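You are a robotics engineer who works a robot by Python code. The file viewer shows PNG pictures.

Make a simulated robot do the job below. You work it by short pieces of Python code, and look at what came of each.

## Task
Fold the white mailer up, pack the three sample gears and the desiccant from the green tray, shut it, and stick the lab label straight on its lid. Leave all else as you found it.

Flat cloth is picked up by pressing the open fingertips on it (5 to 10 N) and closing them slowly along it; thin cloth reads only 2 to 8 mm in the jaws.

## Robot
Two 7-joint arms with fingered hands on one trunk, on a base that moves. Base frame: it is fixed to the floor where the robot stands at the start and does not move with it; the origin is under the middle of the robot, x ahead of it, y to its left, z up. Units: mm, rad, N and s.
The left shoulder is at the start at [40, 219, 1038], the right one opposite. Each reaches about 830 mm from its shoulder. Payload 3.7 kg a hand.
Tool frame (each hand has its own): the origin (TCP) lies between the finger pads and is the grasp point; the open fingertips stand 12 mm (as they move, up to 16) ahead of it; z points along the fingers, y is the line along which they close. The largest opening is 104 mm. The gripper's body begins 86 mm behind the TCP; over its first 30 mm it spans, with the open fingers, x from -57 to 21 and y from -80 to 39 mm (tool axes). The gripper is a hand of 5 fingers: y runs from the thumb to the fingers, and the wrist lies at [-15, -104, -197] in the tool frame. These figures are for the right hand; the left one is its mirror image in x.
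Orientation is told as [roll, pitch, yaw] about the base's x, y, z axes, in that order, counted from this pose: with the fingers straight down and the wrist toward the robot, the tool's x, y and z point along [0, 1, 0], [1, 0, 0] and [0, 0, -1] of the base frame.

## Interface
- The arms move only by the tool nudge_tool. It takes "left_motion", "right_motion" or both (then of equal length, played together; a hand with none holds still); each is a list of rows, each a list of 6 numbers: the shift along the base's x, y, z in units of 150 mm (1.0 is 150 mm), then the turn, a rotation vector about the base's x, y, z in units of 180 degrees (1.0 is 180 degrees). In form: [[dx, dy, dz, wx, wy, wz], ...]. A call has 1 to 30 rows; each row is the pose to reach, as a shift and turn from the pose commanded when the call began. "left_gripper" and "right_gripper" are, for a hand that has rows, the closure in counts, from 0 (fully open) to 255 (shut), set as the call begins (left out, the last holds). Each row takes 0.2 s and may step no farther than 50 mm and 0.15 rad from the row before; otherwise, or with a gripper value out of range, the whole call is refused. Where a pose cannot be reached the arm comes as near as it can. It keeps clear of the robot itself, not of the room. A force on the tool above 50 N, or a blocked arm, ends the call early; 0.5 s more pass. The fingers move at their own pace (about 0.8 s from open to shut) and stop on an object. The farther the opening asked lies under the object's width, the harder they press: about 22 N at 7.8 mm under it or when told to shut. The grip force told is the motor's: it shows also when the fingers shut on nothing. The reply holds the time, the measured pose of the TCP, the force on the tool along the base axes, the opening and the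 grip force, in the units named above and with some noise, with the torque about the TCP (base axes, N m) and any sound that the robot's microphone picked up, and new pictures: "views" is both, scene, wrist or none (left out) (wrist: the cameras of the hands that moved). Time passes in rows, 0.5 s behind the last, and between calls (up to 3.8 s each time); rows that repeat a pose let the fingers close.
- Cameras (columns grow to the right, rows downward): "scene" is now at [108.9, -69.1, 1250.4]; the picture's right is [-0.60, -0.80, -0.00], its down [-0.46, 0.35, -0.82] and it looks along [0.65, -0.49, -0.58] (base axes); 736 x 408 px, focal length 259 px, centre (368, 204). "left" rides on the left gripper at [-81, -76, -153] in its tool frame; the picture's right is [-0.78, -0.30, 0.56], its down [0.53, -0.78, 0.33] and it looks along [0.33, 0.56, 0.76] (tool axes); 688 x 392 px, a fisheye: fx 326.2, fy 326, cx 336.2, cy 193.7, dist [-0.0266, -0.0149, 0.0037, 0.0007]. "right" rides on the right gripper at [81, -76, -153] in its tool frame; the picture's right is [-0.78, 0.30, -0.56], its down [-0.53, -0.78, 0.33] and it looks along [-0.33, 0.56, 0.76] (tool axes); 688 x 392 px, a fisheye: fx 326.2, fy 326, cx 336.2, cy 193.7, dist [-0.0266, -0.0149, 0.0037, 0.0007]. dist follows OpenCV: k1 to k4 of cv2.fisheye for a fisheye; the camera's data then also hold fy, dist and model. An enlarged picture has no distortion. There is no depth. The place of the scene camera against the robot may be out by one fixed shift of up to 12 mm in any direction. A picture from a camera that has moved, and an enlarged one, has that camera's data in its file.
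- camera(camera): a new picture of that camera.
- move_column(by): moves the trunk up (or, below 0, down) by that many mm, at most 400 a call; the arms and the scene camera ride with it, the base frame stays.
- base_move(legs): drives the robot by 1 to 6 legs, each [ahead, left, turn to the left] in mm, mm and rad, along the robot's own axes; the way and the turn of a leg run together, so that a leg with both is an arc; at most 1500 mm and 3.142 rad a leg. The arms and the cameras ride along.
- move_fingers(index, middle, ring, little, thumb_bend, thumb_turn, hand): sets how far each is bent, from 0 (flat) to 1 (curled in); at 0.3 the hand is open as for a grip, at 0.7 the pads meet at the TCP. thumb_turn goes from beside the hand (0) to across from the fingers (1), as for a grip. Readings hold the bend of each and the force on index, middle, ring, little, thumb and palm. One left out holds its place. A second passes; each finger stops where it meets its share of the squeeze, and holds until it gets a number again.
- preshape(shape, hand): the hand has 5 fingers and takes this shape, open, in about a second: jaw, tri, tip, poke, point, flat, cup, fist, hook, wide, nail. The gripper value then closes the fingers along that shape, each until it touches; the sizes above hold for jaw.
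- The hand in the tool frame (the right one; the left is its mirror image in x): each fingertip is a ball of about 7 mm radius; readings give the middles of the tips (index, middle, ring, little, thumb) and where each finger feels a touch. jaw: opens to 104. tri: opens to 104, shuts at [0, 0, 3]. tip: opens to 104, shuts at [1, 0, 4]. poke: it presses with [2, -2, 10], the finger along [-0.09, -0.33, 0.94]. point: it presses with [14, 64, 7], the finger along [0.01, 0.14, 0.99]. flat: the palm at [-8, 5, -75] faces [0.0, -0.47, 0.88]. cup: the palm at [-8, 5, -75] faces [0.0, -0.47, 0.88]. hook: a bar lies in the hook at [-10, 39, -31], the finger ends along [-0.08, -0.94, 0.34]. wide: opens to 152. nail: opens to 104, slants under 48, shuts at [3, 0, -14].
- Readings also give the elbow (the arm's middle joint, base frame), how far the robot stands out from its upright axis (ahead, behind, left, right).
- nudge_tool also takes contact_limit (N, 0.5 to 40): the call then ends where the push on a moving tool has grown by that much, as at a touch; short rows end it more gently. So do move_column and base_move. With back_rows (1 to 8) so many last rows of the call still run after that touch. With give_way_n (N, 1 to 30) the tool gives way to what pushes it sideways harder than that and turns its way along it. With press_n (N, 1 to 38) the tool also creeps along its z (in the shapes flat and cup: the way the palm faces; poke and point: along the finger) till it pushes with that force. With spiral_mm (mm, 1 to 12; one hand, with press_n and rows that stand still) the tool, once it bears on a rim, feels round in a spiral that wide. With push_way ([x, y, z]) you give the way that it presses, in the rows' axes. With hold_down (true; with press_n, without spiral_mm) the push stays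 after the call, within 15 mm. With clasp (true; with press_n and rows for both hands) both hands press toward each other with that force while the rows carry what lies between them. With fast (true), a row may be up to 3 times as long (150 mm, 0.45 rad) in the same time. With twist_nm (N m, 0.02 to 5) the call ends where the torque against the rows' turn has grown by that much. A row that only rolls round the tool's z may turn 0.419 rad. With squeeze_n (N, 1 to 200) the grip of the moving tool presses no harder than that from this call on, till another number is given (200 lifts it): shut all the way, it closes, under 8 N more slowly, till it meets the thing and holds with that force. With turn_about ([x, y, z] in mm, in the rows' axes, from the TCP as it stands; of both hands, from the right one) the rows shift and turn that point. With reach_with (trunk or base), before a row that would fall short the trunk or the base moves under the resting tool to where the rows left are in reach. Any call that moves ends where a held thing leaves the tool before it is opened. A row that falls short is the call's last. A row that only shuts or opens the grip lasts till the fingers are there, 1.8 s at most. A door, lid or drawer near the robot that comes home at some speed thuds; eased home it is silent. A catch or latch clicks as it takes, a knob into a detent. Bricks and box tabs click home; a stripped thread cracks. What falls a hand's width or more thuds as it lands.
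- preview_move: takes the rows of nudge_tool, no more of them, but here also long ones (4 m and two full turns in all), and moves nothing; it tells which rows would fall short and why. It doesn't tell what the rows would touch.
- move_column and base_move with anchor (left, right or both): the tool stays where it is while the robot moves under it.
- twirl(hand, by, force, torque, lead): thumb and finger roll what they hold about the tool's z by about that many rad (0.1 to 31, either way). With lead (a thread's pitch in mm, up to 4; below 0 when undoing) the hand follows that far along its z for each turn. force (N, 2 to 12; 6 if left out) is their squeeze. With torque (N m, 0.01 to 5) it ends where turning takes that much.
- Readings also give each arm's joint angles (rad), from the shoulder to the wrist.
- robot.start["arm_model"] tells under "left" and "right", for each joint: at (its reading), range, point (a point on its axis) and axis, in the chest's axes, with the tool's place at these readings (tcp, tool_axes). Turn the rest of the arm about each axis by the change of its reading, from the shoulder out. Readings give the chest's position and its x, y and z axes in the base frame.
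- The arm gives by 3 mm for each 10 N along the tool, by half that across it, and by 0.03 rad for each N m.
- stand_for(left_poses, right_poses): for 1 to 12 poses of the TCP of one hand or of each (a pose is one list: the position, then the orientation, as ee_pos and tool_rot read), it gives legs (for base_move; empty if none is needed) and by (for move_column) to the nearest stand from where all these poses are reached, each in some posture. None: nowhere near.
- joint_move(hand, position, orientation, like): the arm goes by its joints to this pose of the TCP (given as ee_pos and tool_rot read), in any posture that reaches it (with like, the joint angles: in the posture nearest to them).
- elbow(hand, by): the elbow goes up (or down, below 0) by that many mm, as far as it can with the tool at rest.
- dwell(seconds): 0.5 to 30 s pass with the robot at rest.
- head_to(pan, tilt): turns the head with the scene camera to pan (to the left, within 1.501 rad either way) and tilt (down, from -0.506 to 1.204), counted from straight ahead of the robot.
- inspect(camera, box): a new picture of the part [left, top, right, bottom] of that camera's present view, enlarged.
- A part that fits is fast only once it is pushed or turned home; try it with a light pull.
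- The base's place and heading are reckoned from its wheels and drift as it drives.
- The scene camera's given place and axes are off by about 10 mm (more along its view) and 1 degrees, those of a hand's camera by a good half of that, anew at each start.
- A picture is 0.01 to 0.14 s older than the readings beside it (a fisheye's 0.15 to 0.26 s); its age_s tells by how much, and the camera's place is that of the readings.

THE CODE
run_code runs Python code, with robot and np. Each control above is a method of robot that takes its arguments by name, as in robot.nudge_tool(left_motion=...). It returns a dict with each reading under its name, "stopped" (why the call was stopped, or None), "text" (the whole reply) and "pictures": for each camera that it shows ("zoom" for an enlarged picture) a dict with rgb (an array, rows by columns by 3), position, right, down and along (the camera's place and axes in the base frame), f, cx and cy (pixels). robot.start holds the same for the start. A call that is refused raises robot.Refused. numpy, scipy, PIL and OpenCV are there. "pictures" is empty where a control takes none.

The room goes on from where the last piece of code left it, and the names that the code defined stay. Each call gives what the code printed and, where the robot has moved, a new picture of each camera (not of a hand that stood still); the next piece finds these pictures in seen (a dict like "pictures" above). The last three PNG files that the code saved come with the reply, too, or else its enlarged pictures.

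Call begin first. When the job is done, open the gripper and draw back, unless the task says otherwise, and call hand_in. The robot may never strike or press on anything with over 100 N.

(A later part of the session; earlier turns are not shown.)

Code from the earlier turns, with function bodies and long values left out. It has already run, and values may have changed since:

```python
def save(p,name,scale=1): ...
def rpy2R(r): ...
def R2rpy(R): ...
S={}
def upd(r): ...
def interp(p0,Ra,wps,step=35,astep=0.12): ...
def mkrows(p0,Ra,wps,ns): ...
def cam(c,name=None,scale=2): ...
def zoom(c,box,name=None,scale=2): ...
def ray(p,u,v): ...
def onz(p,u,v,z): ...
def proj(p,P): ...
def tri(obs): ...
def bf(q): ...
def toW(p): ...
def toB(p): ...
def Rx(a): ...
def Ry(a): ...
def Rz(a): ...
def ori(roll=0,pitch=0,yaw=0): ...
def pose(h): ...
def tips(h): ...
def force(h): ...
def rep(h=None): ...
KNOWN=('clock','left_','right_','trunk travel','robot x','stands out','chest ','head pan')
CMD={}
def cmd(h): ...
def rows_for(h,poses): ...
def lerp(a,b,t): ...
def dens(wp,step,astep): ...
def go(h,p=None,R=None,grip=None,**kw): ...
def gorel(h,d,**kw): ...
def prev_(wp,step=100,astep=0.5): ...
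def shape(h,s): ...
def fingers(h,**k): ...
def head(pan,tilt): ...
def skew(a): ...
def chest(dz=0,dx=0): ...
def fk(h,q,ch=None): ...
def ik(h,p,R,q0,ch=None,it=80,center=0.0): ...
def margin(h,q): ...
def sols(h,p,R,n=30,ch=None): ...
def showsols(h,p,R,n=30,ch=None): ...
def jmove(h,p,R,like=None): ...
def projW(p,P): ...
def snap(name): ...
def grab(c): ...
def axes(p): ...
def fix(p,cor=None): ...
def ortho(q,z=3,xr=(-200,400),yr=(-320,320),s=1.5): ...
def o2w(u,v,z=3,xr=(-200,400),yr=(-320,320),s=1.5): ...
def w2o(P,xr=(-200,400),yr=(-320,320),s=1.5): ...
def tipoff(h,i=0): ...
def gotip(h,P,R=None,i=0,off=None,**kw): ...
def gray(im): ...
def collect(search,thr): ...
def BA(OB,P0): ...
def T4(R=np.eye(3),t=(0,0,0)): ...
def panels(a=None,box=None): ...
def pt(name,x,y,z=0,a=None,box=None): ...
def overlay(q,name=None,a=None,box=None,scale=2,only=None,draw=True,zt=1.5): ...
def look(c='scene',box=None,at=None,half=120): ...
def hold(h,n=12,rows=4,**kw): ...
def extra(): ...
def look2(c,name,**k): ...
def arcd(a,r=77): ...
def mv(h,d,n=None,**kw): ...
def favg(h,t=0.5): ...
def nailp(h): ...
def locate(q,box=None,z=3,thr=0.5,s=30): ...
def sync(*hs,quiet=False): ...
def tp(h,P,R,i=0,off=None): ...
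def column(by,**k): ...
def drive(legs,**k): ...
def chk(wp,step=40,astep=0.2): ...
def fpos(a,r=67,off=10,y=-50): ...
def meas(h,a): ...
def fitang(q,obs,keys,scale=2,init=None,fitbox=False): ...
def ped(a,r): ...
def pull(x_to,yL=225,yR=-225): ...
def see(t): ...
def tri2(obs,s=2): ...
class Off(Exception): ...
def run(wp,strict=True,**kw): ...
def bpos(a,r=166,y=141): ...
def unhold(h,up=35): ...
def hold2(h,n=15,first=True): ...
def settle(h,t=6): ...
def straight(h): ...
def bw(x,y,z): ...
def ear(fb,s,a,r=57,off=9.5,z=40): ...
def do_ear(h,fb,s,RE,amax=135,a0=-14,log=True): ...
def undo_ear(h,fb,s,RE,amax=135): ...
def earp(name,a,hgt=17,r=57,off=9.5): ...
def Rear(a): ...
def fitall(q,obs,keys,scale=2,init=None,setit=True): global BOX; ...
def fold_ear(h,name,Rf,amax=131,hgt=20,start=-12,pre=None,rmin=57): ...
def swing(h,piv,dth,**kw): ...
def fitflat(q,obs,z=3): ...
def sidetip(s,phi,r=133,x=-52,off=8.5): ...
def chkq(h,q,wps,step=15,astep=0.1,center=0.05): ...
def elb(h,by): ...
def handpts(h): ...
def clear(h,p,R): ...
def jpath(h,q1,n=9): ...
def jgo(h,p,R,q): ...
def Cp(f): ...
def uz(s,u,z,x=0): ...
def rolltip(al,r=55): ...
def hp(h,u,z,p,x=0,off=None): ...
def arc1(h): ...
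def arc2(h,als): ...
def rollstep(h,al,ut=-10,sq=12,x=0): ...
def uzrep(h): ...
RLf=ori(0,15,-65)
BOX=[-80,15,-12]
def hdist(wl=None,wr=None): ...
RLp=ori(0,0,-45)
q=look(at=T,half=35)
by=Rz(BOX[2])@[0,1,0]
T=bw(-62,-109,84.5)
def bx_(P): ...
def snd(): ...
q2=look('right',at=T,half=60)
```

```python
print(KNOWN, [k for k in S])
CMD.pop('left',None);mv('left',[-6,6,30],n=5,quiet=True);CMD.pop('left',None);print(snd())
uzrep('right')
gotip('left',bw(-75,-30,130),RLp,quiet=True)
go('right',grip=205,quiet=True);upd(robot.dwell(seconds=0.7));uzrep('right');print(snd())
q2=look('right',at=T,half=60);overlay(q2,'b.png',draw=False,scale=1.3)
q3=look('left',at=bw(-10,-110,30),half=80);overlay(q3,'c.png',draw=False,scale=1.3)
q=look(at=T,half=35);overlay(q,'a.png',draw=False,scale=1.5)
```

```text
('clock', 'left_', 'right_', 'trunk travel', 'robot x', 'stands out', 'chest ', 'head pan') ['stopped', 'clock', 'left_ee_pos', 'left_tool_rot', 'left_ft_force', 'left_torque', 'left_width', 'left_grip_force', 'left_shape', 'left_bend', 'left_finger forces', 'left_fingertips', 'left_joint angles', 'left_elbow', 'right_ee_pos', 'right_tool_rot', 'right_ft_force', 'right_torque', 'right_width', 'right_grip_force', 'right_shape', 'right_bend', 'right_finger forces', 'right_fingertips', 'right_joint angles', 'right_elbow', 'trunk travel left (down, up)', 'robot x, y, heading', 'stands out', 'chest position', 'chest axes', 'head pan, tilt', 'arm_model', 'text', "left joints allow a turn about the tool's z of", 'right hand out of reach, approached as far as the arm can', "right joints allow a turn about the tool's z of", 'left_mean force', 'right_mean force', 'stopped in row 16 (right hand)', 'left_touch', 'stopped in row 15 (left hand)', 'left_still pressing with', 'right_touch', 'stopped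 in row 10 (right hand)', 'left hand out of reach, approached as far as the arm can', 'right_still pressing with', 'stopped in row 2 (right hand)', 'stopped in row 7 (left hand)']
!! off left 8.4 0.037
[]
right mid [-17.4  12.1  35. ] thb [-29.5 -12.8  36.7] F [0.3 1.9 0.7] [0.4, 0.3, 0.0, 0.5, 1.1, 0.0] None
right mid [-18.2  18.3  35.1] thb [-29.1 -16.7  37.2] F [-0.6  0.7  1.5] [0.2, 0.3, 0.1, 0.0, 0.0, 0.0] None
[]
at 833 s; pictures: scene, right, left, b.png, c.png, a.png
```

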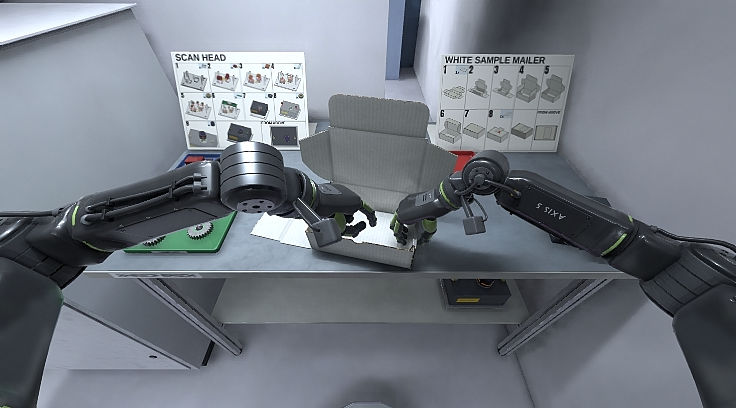

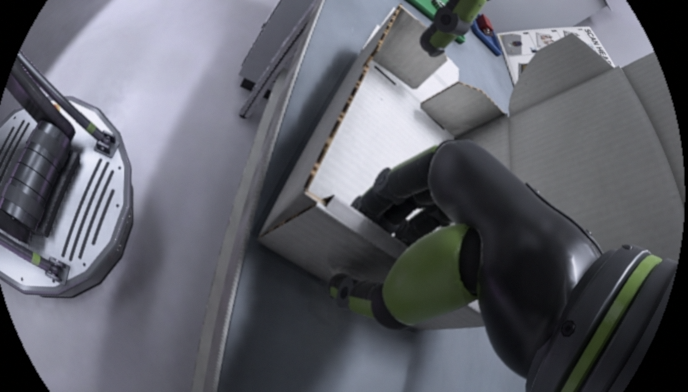

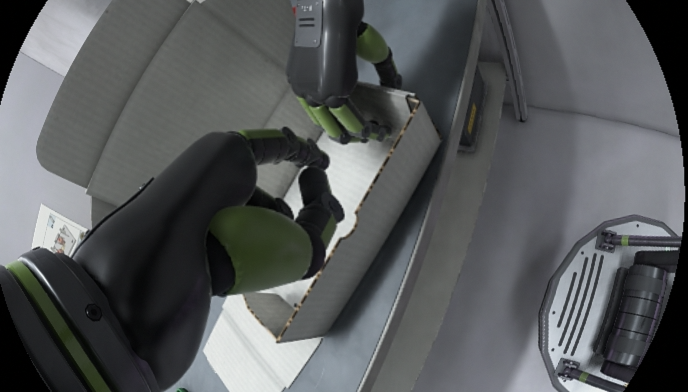

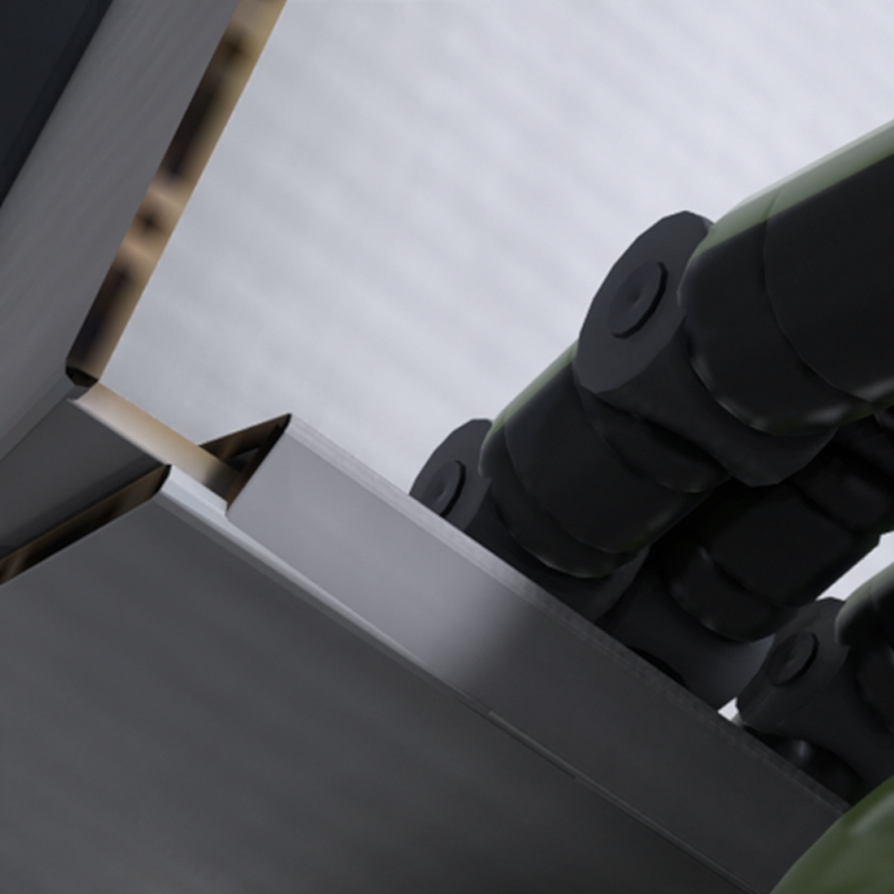

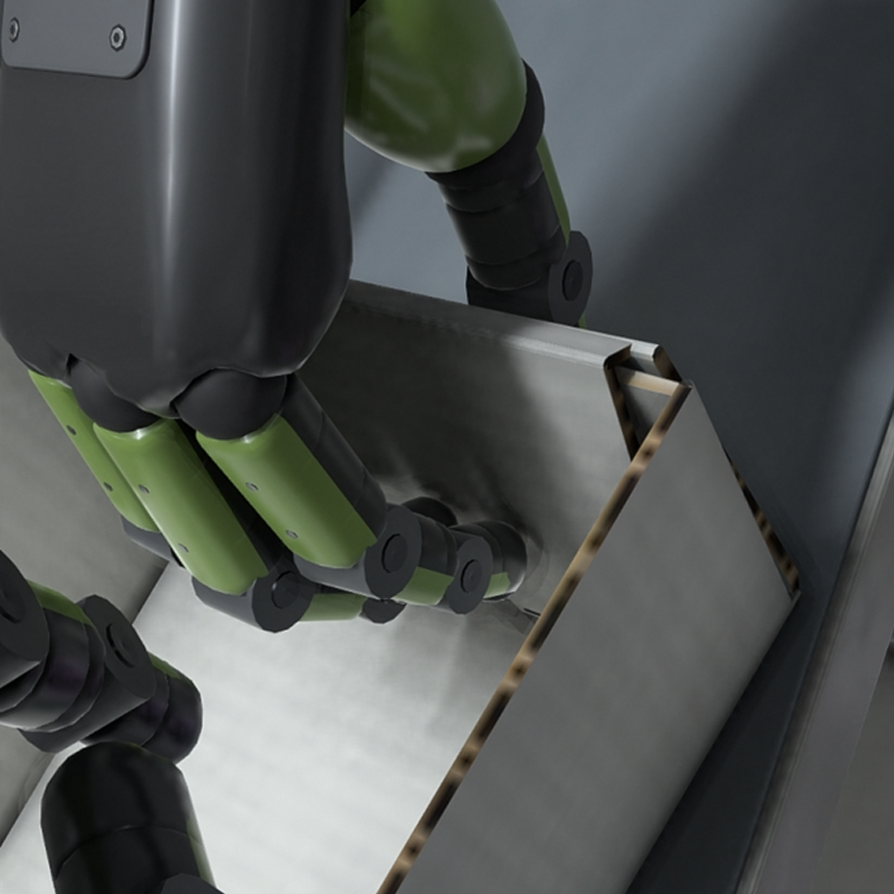

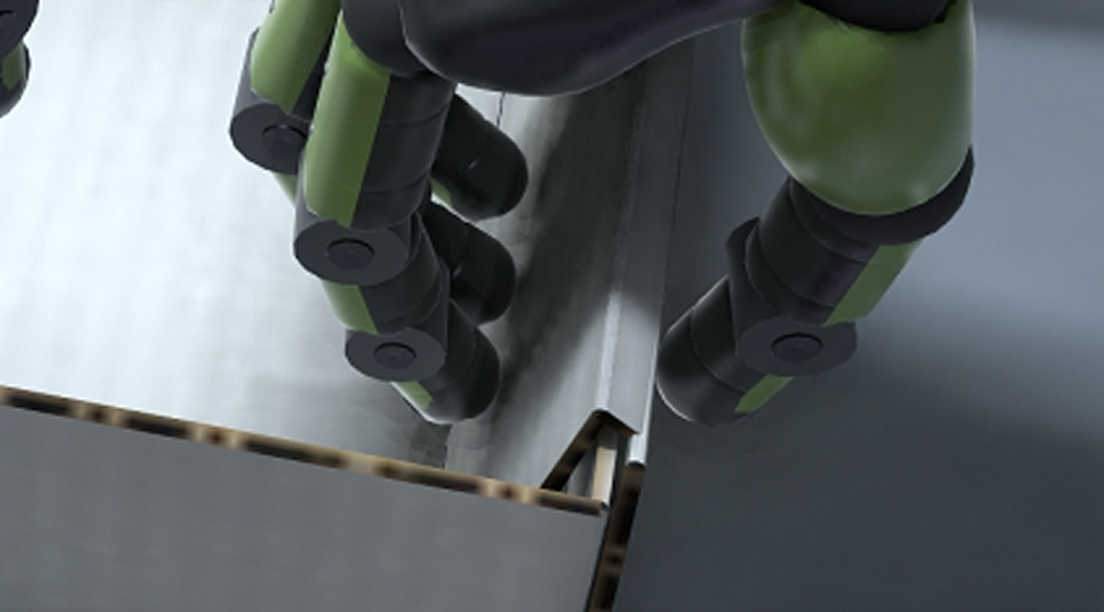

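```python
bx=Rz(BOX[2])@[1,0,0]
run({'left':[tp('left',bw(-104,-35,110),RLf)]},quiet=True);sync('left',quiet=True)
gotip('left',bw(-104,-35,62),contact_limit=3,step=12,quiet=True)
mv('left',bx*19.5,n=8,contact_limit=3)
go('right',grip=225,quiet=True,squeeze_n=10);uzrep('right')
go('right',grip=245,quiet=True,squeeze_n=10);uzrep('right');print(S['right_width'],snd())
mv('left',-bx*20,n=3,quiet=True);gotip('left',bw(-115,20,140),quiet=True)
def carry(h,ctr,d,dyaw,n=None,**kw):
    p,R=cmd(h);ctr=np.array([ctr[0],ctr[1],0.]);n=n or int(max(abs(dyaw)/2.5,np.linalg.norm(d)/6))+1
    return [(ctr+Rz(dyaw*t)@(p-ctr)+np.array([d[0],d[1],0])*t,Rz(dyaw*t)@R) for t in np.arange(1,n+1)/n]
W=carry('right',BOX,[-5,0],25);chk({'right':W});print(prev_({'right':W}))
```

```text
L p [-179.3   57.3   77.2] rpy [ -0.2  15.3 -65. ] F [-1.   0.5  0.4] idx [-166.3   -3.5   60.1] thb [-179.5   17.4   95.2] w 0.2 ff [0.7, 0.1, 0.0, 0.0, 0.1, 0.0] elb [-284.  382.  246.]
  >> left_touch: [[-7.7, 63.4, -18.5], -, -, -, -]
right mid [-18.2  15.7  35.5] thb [-29.6  -7.4  38. ] F [-0.1 -0.2  0.1] [1.8, 0.5, 0.7, 0.0, 3.3, 0.0] None
right mid [-17.4  12.7  35.5] thb [-29.8  -7.1  38. ] F [-0.3  0.3  0.5] [3.0, 0.9, 1.0, 0.1, 4.9, 0.0] None
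14.2 []
right min margin,joint,row (np.float64(0.43), 7, 0, 11) err 0.0 elbow|y| 409 q [ 1.38  0.56 -1.51  1.27 -1.14  1.23  1.92]
every row is in reach
right fingertips at the last pose, as now bent (base frame): [[522.0, 21.0, 856.0], [538.0, 26.0, 856.0], [554.0, 32.0, 860.0], [568.0, 36.0, 871.0], [534.0, 4.0, 858.0]]
at 844 s; pictures: scene, right, left
```

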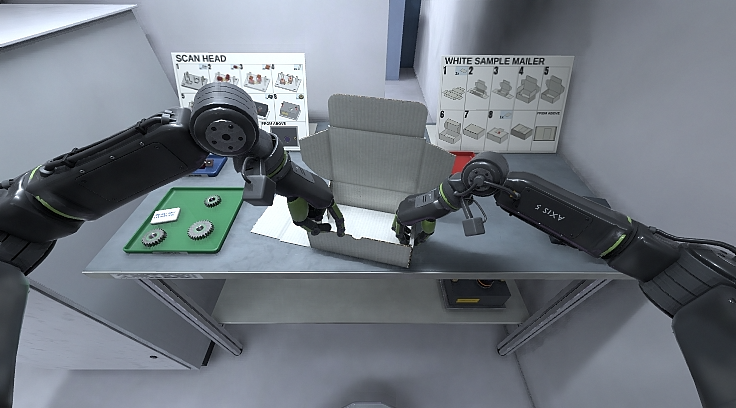

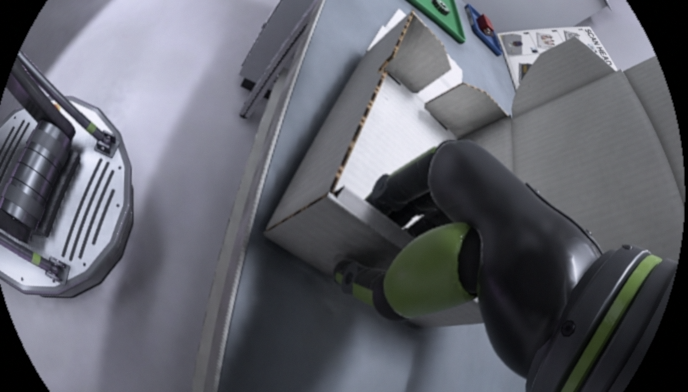

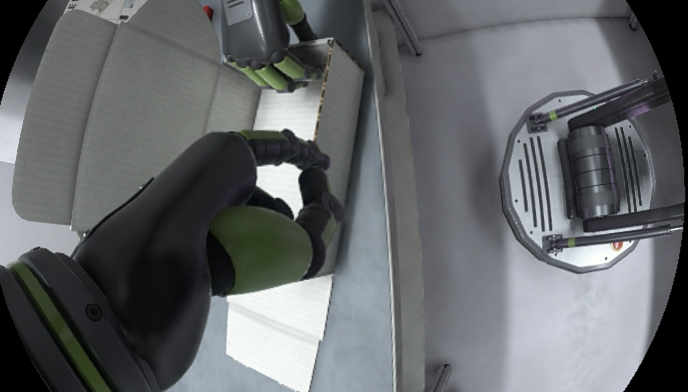

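```python
upd(robot.dwell(seconds=0.7));uzrep('right');print(S['right_width'],S['right_touch'])
q3=look('left',at=bw(0,-110,10),half=55);overlay(q3,'c.png',draw=False,scale=1.8)
```

```text
right mid [-18.9  12.2  36.3] thb [-29.4  -7.6  37.2] F [ 0.  -0.7 -0.3] [3.6, 2.3, 0.4, 0.4, 6.6, 0.0] None
10.0 [[6.3, 5.9, 3.3], [-10.1, 4.5, 2.8], [-26.6, 5.3, 0.1], [-42.2, 3.3, -10.5], [0.1, -2.8, 1.6]]
at 844 s; pictures: scene, c.png
```

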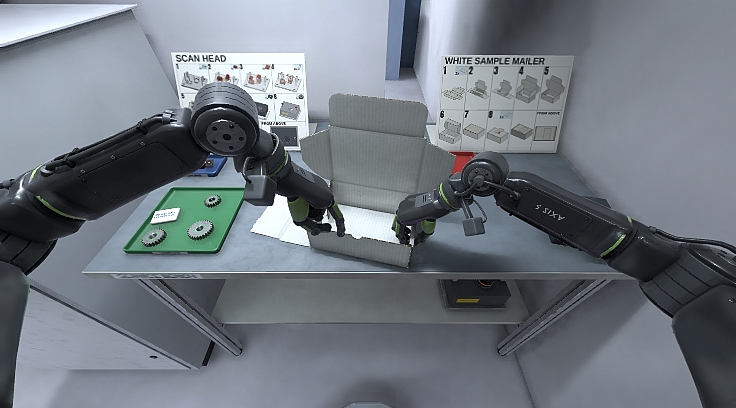

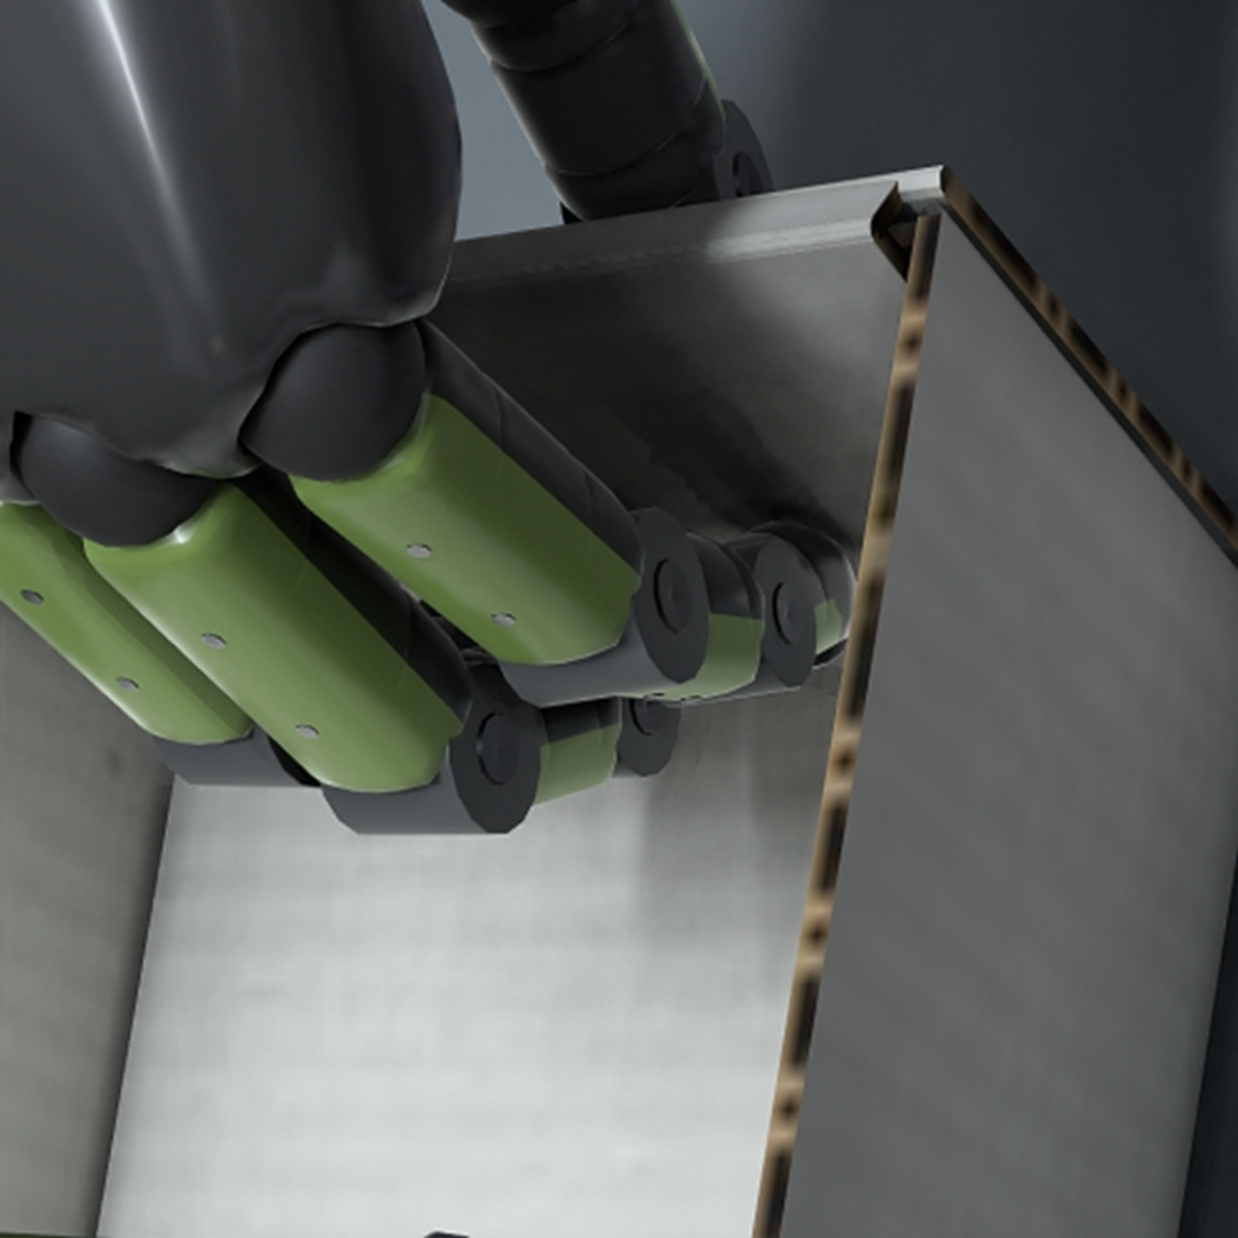

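```python
def snd(): return [l for l in S['text'].split('\n') if l.strip() and not l.startswith(KNOWN) and 'joints allow' not in l and 'out of reach' not in l]
tc=bx_(pose('right')[0]);print(tc)
T=bw(-62,tc[1]+4,84.5)
run({'left':[tp('left',T+[-15,35,40],RLp),tp('left',T+[0,0,14],RLp)]},step=15,quiet=True);sync('left',quiet=True)
mv('left',[0,0,-9],n=6,contact_limit=2,quiet=True)
print(bx_(tips('left')[0]).round(1),force('left').round(1),S['left_touch'][0])
for k in range(7):
    mv('left',[-1.0,1.0,-3],n=2,quiet=True);CMD.pop('left',None)
    print(bx_(tips('left')[0]).round(1),force('left').round(1),S['left_touch'][0],S['right_width'],S['right_finger forces'][4],snd())
    if snd() or force('left')[2]>19: break
uzrep('right')
q2=look('right',at=T,half=60);overlay(q2,'b.png',draw=False,scale=1.3)
```

```text
[ -29.336 -115.477   39.2  ]
[ -61.3 -114.1   92.3] [-0.1 -0.6  0.5] [-12.9, 62.8, 5.1]
[ -63.2 -114.    88. ] [ 0.6 -0.3  2.4] [-13.0, 62.5, 4.6] 9.5 7.2 []
[ -62.  -113.1   90.3] [ 0.1 -0.6  4.1] [-13.1, 64.4, 3.7] 9.5 7.1 []
[ -62.9 -113.4   87.7] [-0.1 -1.6  8. ] [-12.9, 64.1, 3.0] 9.5 7.0 []
[ -63.8 -113.4   87.7] [ 0.4 -2.7 11.1] [-13.3, 64.8, 2.4] 9.5 7.1 []
[ -65.7 -114.1   88.9] [ 1.6 -4.  13.3] [-12.2, 64.8, 3.4] 9.7 7.1 []
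[ -64.6 -113.8   88.6] [ 2.7 -5.  16.4] [-12.6, 64.7, 2.6] 9.7 7.2 []
[ -65.3 -114.2   87. ] [ 0.9 -4.4 20.3] [-12.5, 66.0, 3.8] 9.7 7.1 []
right mid [-19.2  12.2  35.5] thb [-30.5  -7.8  37.4] F [-0.   1.3 -0.4] [4.3, 3.3, 1.1, 0.2, 7.1, 0.1] None
at 857 s; pictures: scene, left, b.png
```

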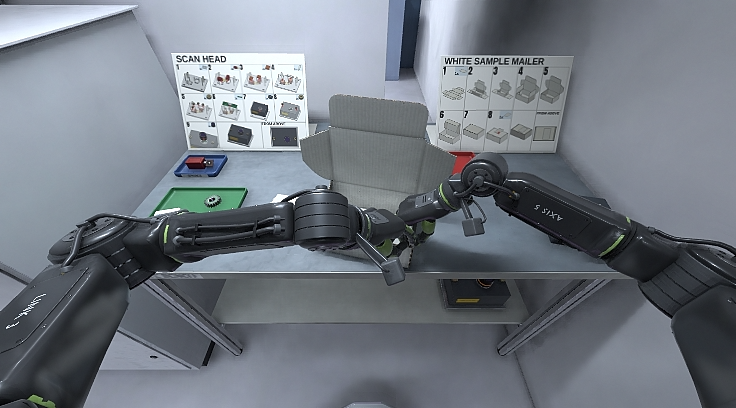

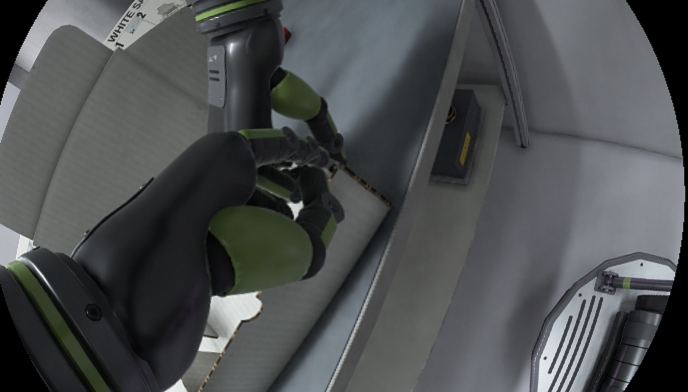

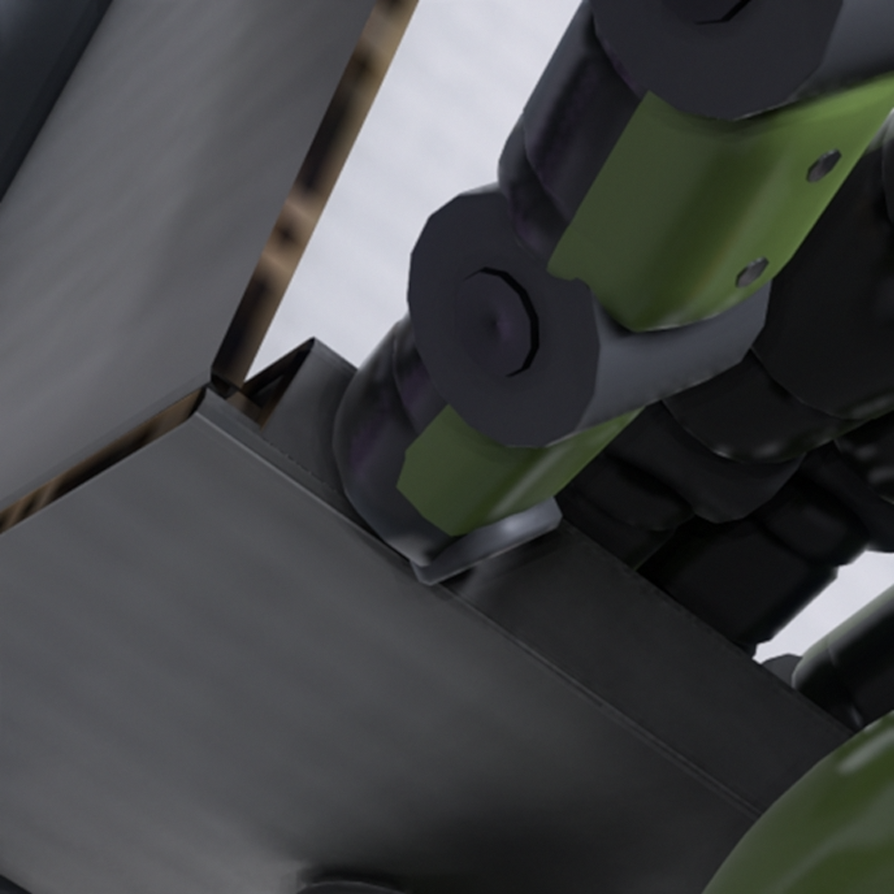

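```python
CMD.pop('left',None);mv('left',[-8,8,38],n=5,quiet=True);CMD.pop('left',None);print(snd())
run({'left':[tp('left',[-190,60,170],ori(0,0,-55)),tp('left',[-170,230,190],ori(0,10,-55))]},quiet=True)
W=carry('right',BOX,[0,0],33);chk({'right':W})
run({'right':W},squeeze_n=14,rg=250);print(snd())
BOX=[BOX[0],BOX[1],BOX[2]+33]
qw=look(box=[240,170,470,298]);overlay(qw,'a.png',draw=False)
q=look(at=bw(35,-111,10),half=30);overlay(q,'b.png',draw=False,scale=1.7)
```

```text
!! off left 13.1 0.061
[]
right min margin,joint,row (np.float64(0.43), 7, 0, 14) err 0.0 elbow|y| 408 q [ 1.4   0.44 -1.52  1.04 -1.08  1.36  1.69]
R p [ -63.1 -105.8   39.5] rpy [ -0.2   2.2 110.3] F [ 0.5  0.1 -0.4] idx [-72.4 -97.7  35.6] thb [ -61.  -114.6   38.1] w 7.8 ff [9.8, 2.2, 0.0, 0.1, 12.3, 0.0] elb [-278. -329.  233.]
  >> right_touch: [[7.4, 6.7, 3.8], [-9.5, 2.9, 2.8], -, -, [-0.1, -4.4, 2.5]]
[]
at 865 s; pictures: scene, right, left, a.png, b.png
```

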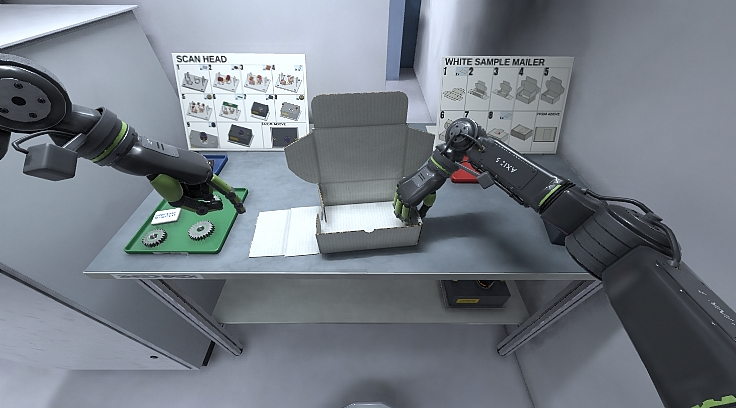

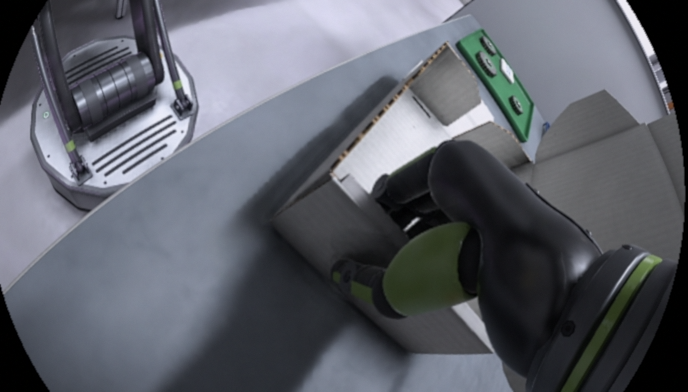

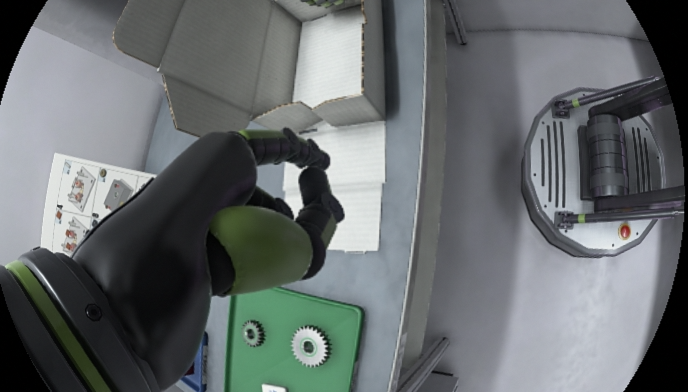

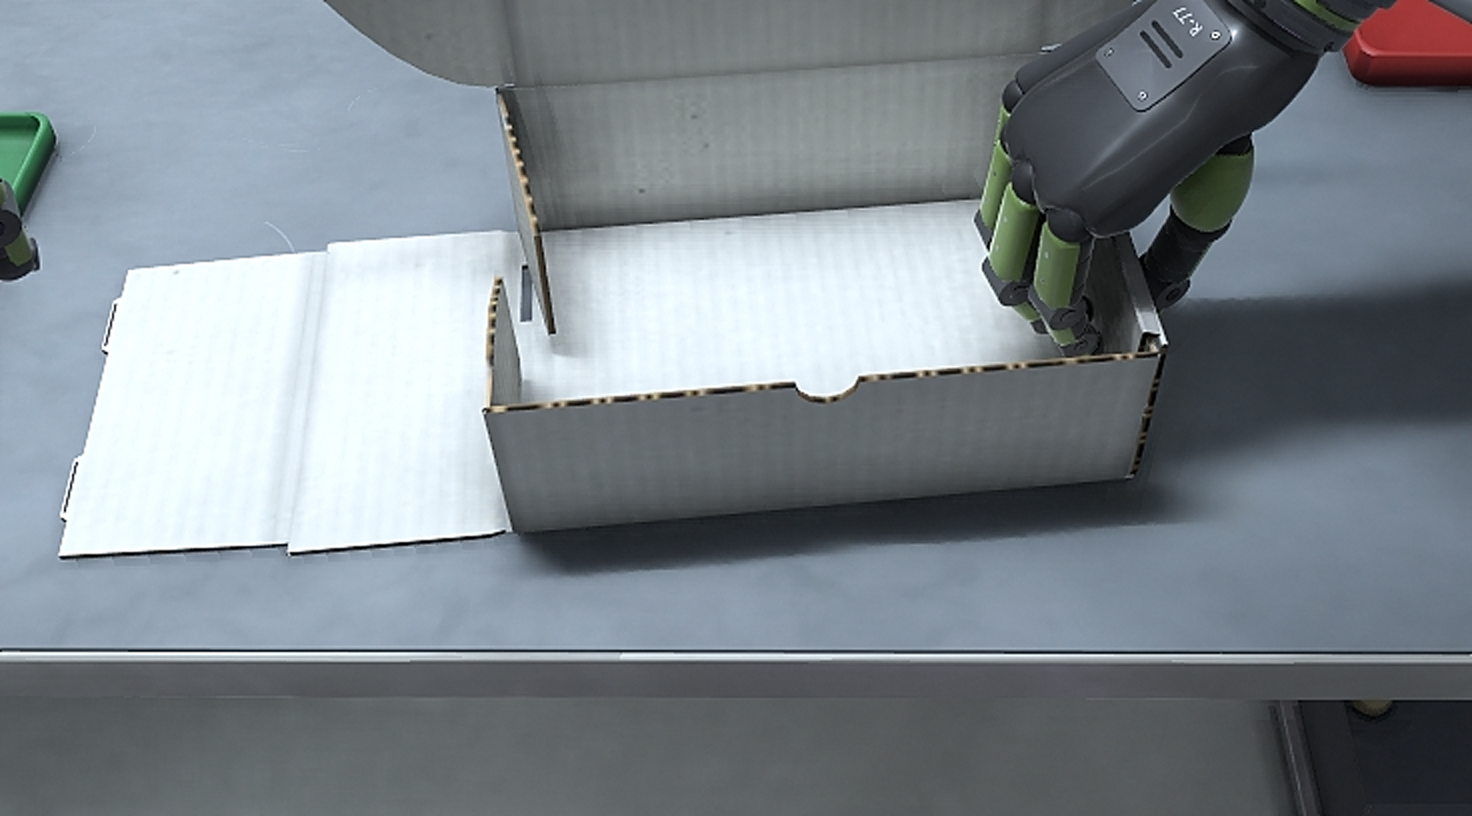

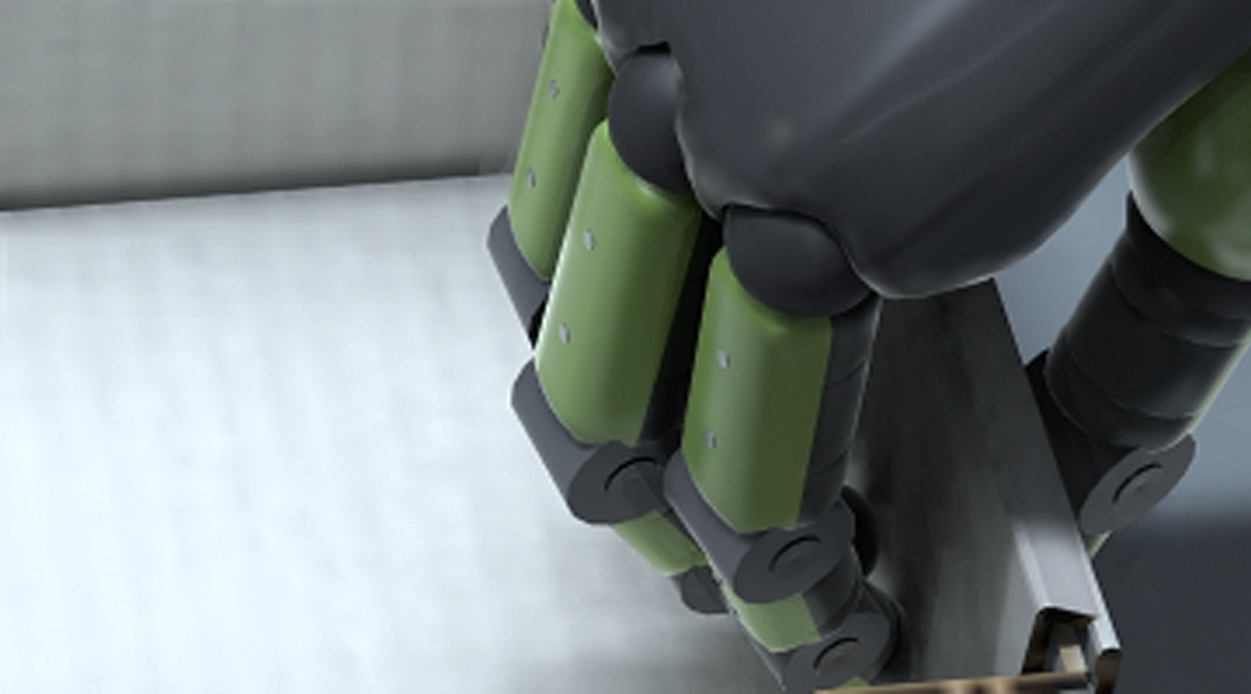

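```python
obs=[('iL',-71.5,73.5,60,556),('iL',71.5,73.5,128,269),('sL',-77.5,80,289,553),('sL',77.5,80,329,244),('front',-77.5,114,486,409),('front',-77.5,-114,1158,351),('sR',-77.5,0,1134,476),('back',77.5,114,500,89)]
BOX=[-45,15,6];fitall(qw,obs,['front','back'])
p,R=cmd('right');go('right',p,ori(0,2,BOX[2]+90),grip=228,squeeze_n=8,quiet=True);uzrep('right')
for c in (205,180):
    go('right',grip=c,quiet=True);upd(robot.dwell(seconds=0.6));uzrep('right');print(S['right_width'],snd())
q=look(at=bw(15,-111,30),half=35);overlay(q,'b.png',draw=False,scale=1.7)
q2=look('right',at=bw(-62,-113,80),half=60);overlay(q2,'c.png',draw=False,scale=1.3)
```

```text
{'front': np.float64(87.1), 'back': np.float64(85.7)} [-45.8  13.    6. ] res 2.3
right mid [-18.9  10.5  36.4] thb [-30.7 -10.7  36.8] F [ 0.1 -0.  -0.1] [0.1, 0.6, 0.6, 0.0, 0.8, 0.0] None
right mid [-18.4  17.5  34.9] thb [-31.2 -18.2  37.4] F [ 0.2  0.6 -0.2] [0.1, 0.1, 0.0, 0.0, 0.0, 0.0] None
21.9 []
right mid [-19.1  22.1  35.4] thb [-29.4 -22.7  37.7] F [-0.2 -0.5  0.7] [0.0, 0.0, 0.0, 0.1, 0.1, 0.0] None
31.0 []
at 869 s; pictures: scene, right, b.png, c.png
```

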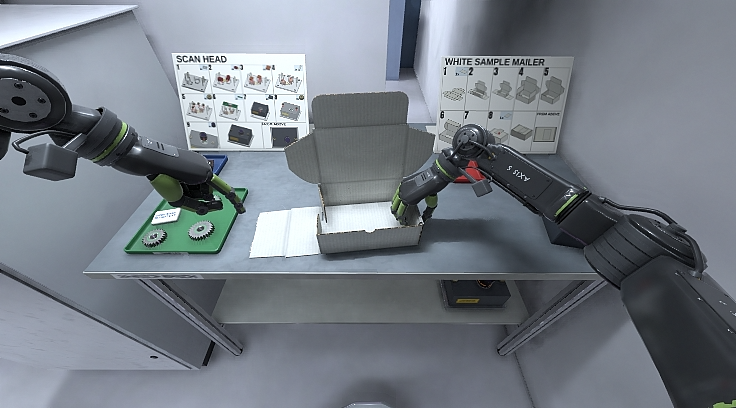

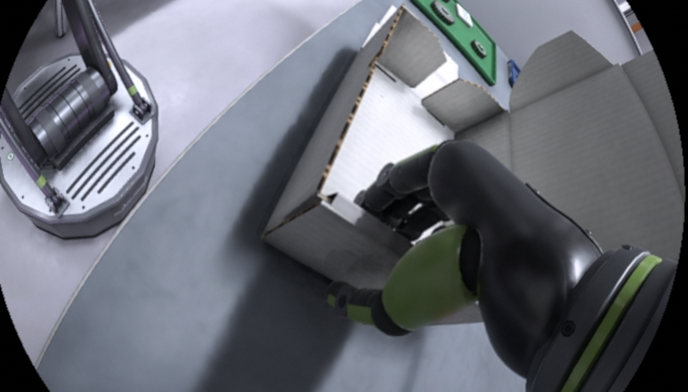

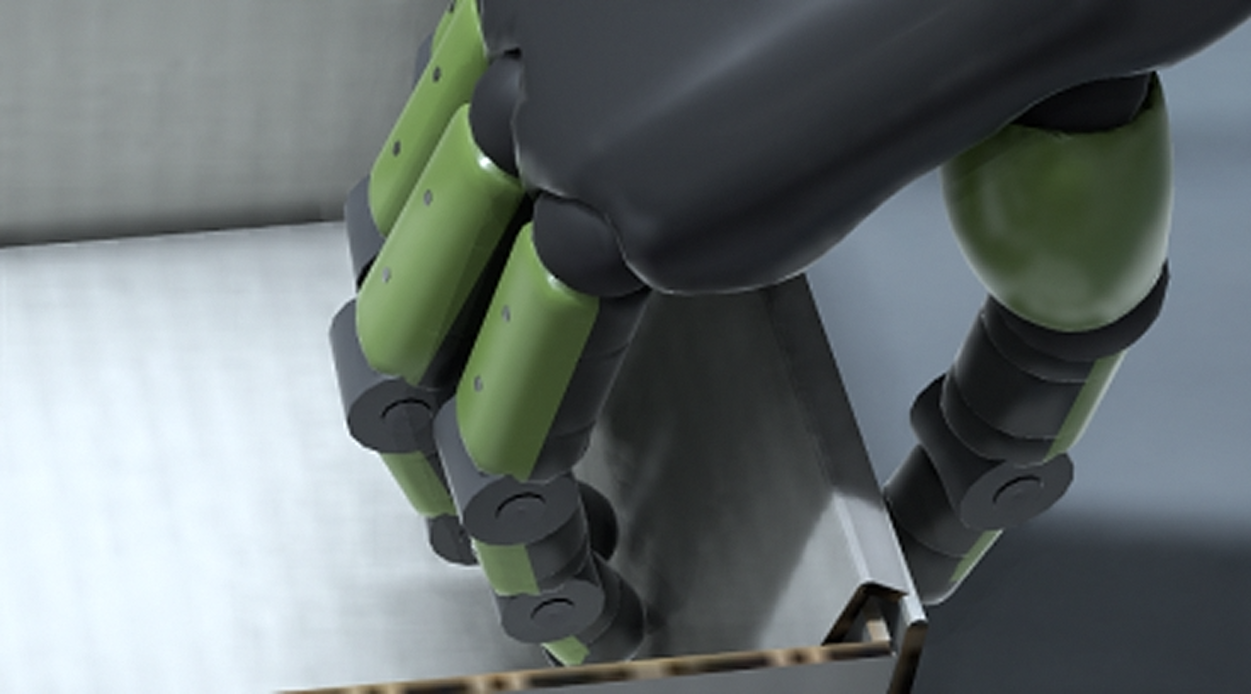

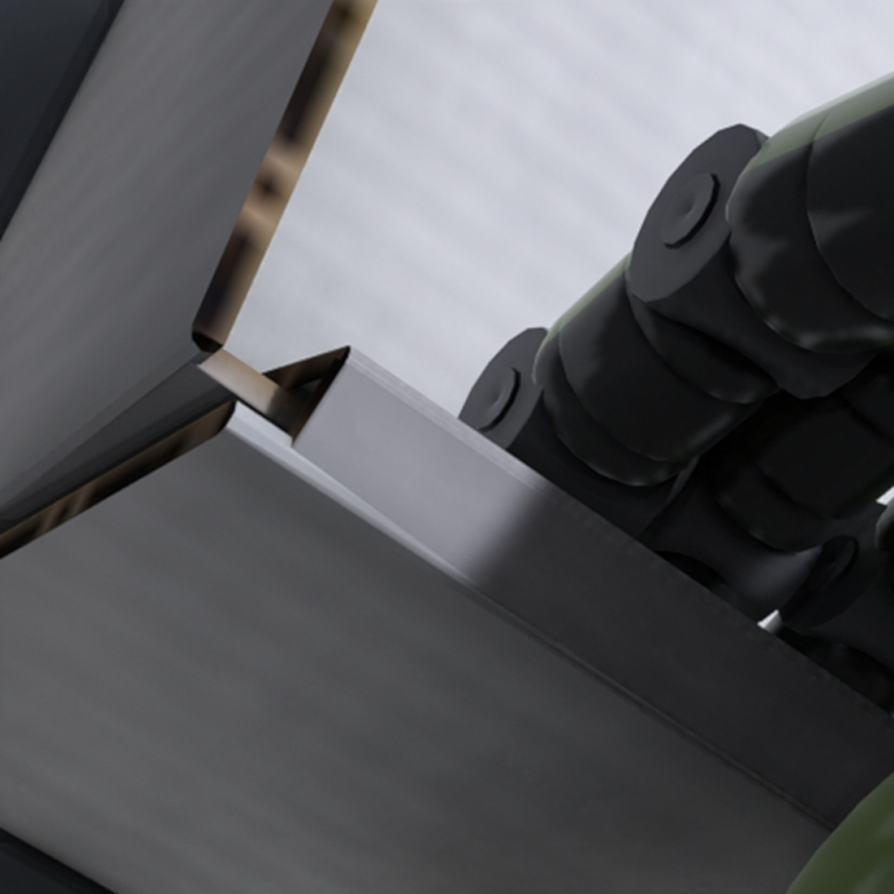

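```python
go('right',grip=140,quiet=True);upd(robot.dwell(seconds=0.6));uzrep('right')
by=Rz(BOX[2])@[0,1,0];bx=Rz(BOX[2])@[1,0,0]
mv('right',[0,0,85]-bx*12,n=6,quiet=True,contact_limit=3)
mv('right',-by*110-bx*60+[0,0,20],n=5)
q=look(at=bw(15,-105,35),half=33);overlay(q,'b.png',draw=False,scale=2)
run({'left':[tp('left',bw(-10,60,130),ori(0,-5,-84))]},quiet=True)
q3=look('left',at=bw(0,-110,20),half=70);overlay(q3,'c.png',draw=False,scale=1.8)
```

```text
right mid [-19.   31.1  34. ] thb [-29.7 -31.1  38.2] F [-0.1  1.4  0.1] [0.0, 0.0, 0.0, 0.0, 0.0, 0.0] None
R p [-121.3 -221.5  143.8] rpy [-0.   1.9 96.3] F [ 0.7 -0.4  0.6] idx [-129.7 -191.9  137.9] thb [-118.2 -253.3  142.6] w 46.0 ff [0.0, 0.0, 0.0, 0.0, 0.0, 0.0] elb [-352. -451.  273.]
at 879 s; pictures: scene, right, left, b.png, c.png
```

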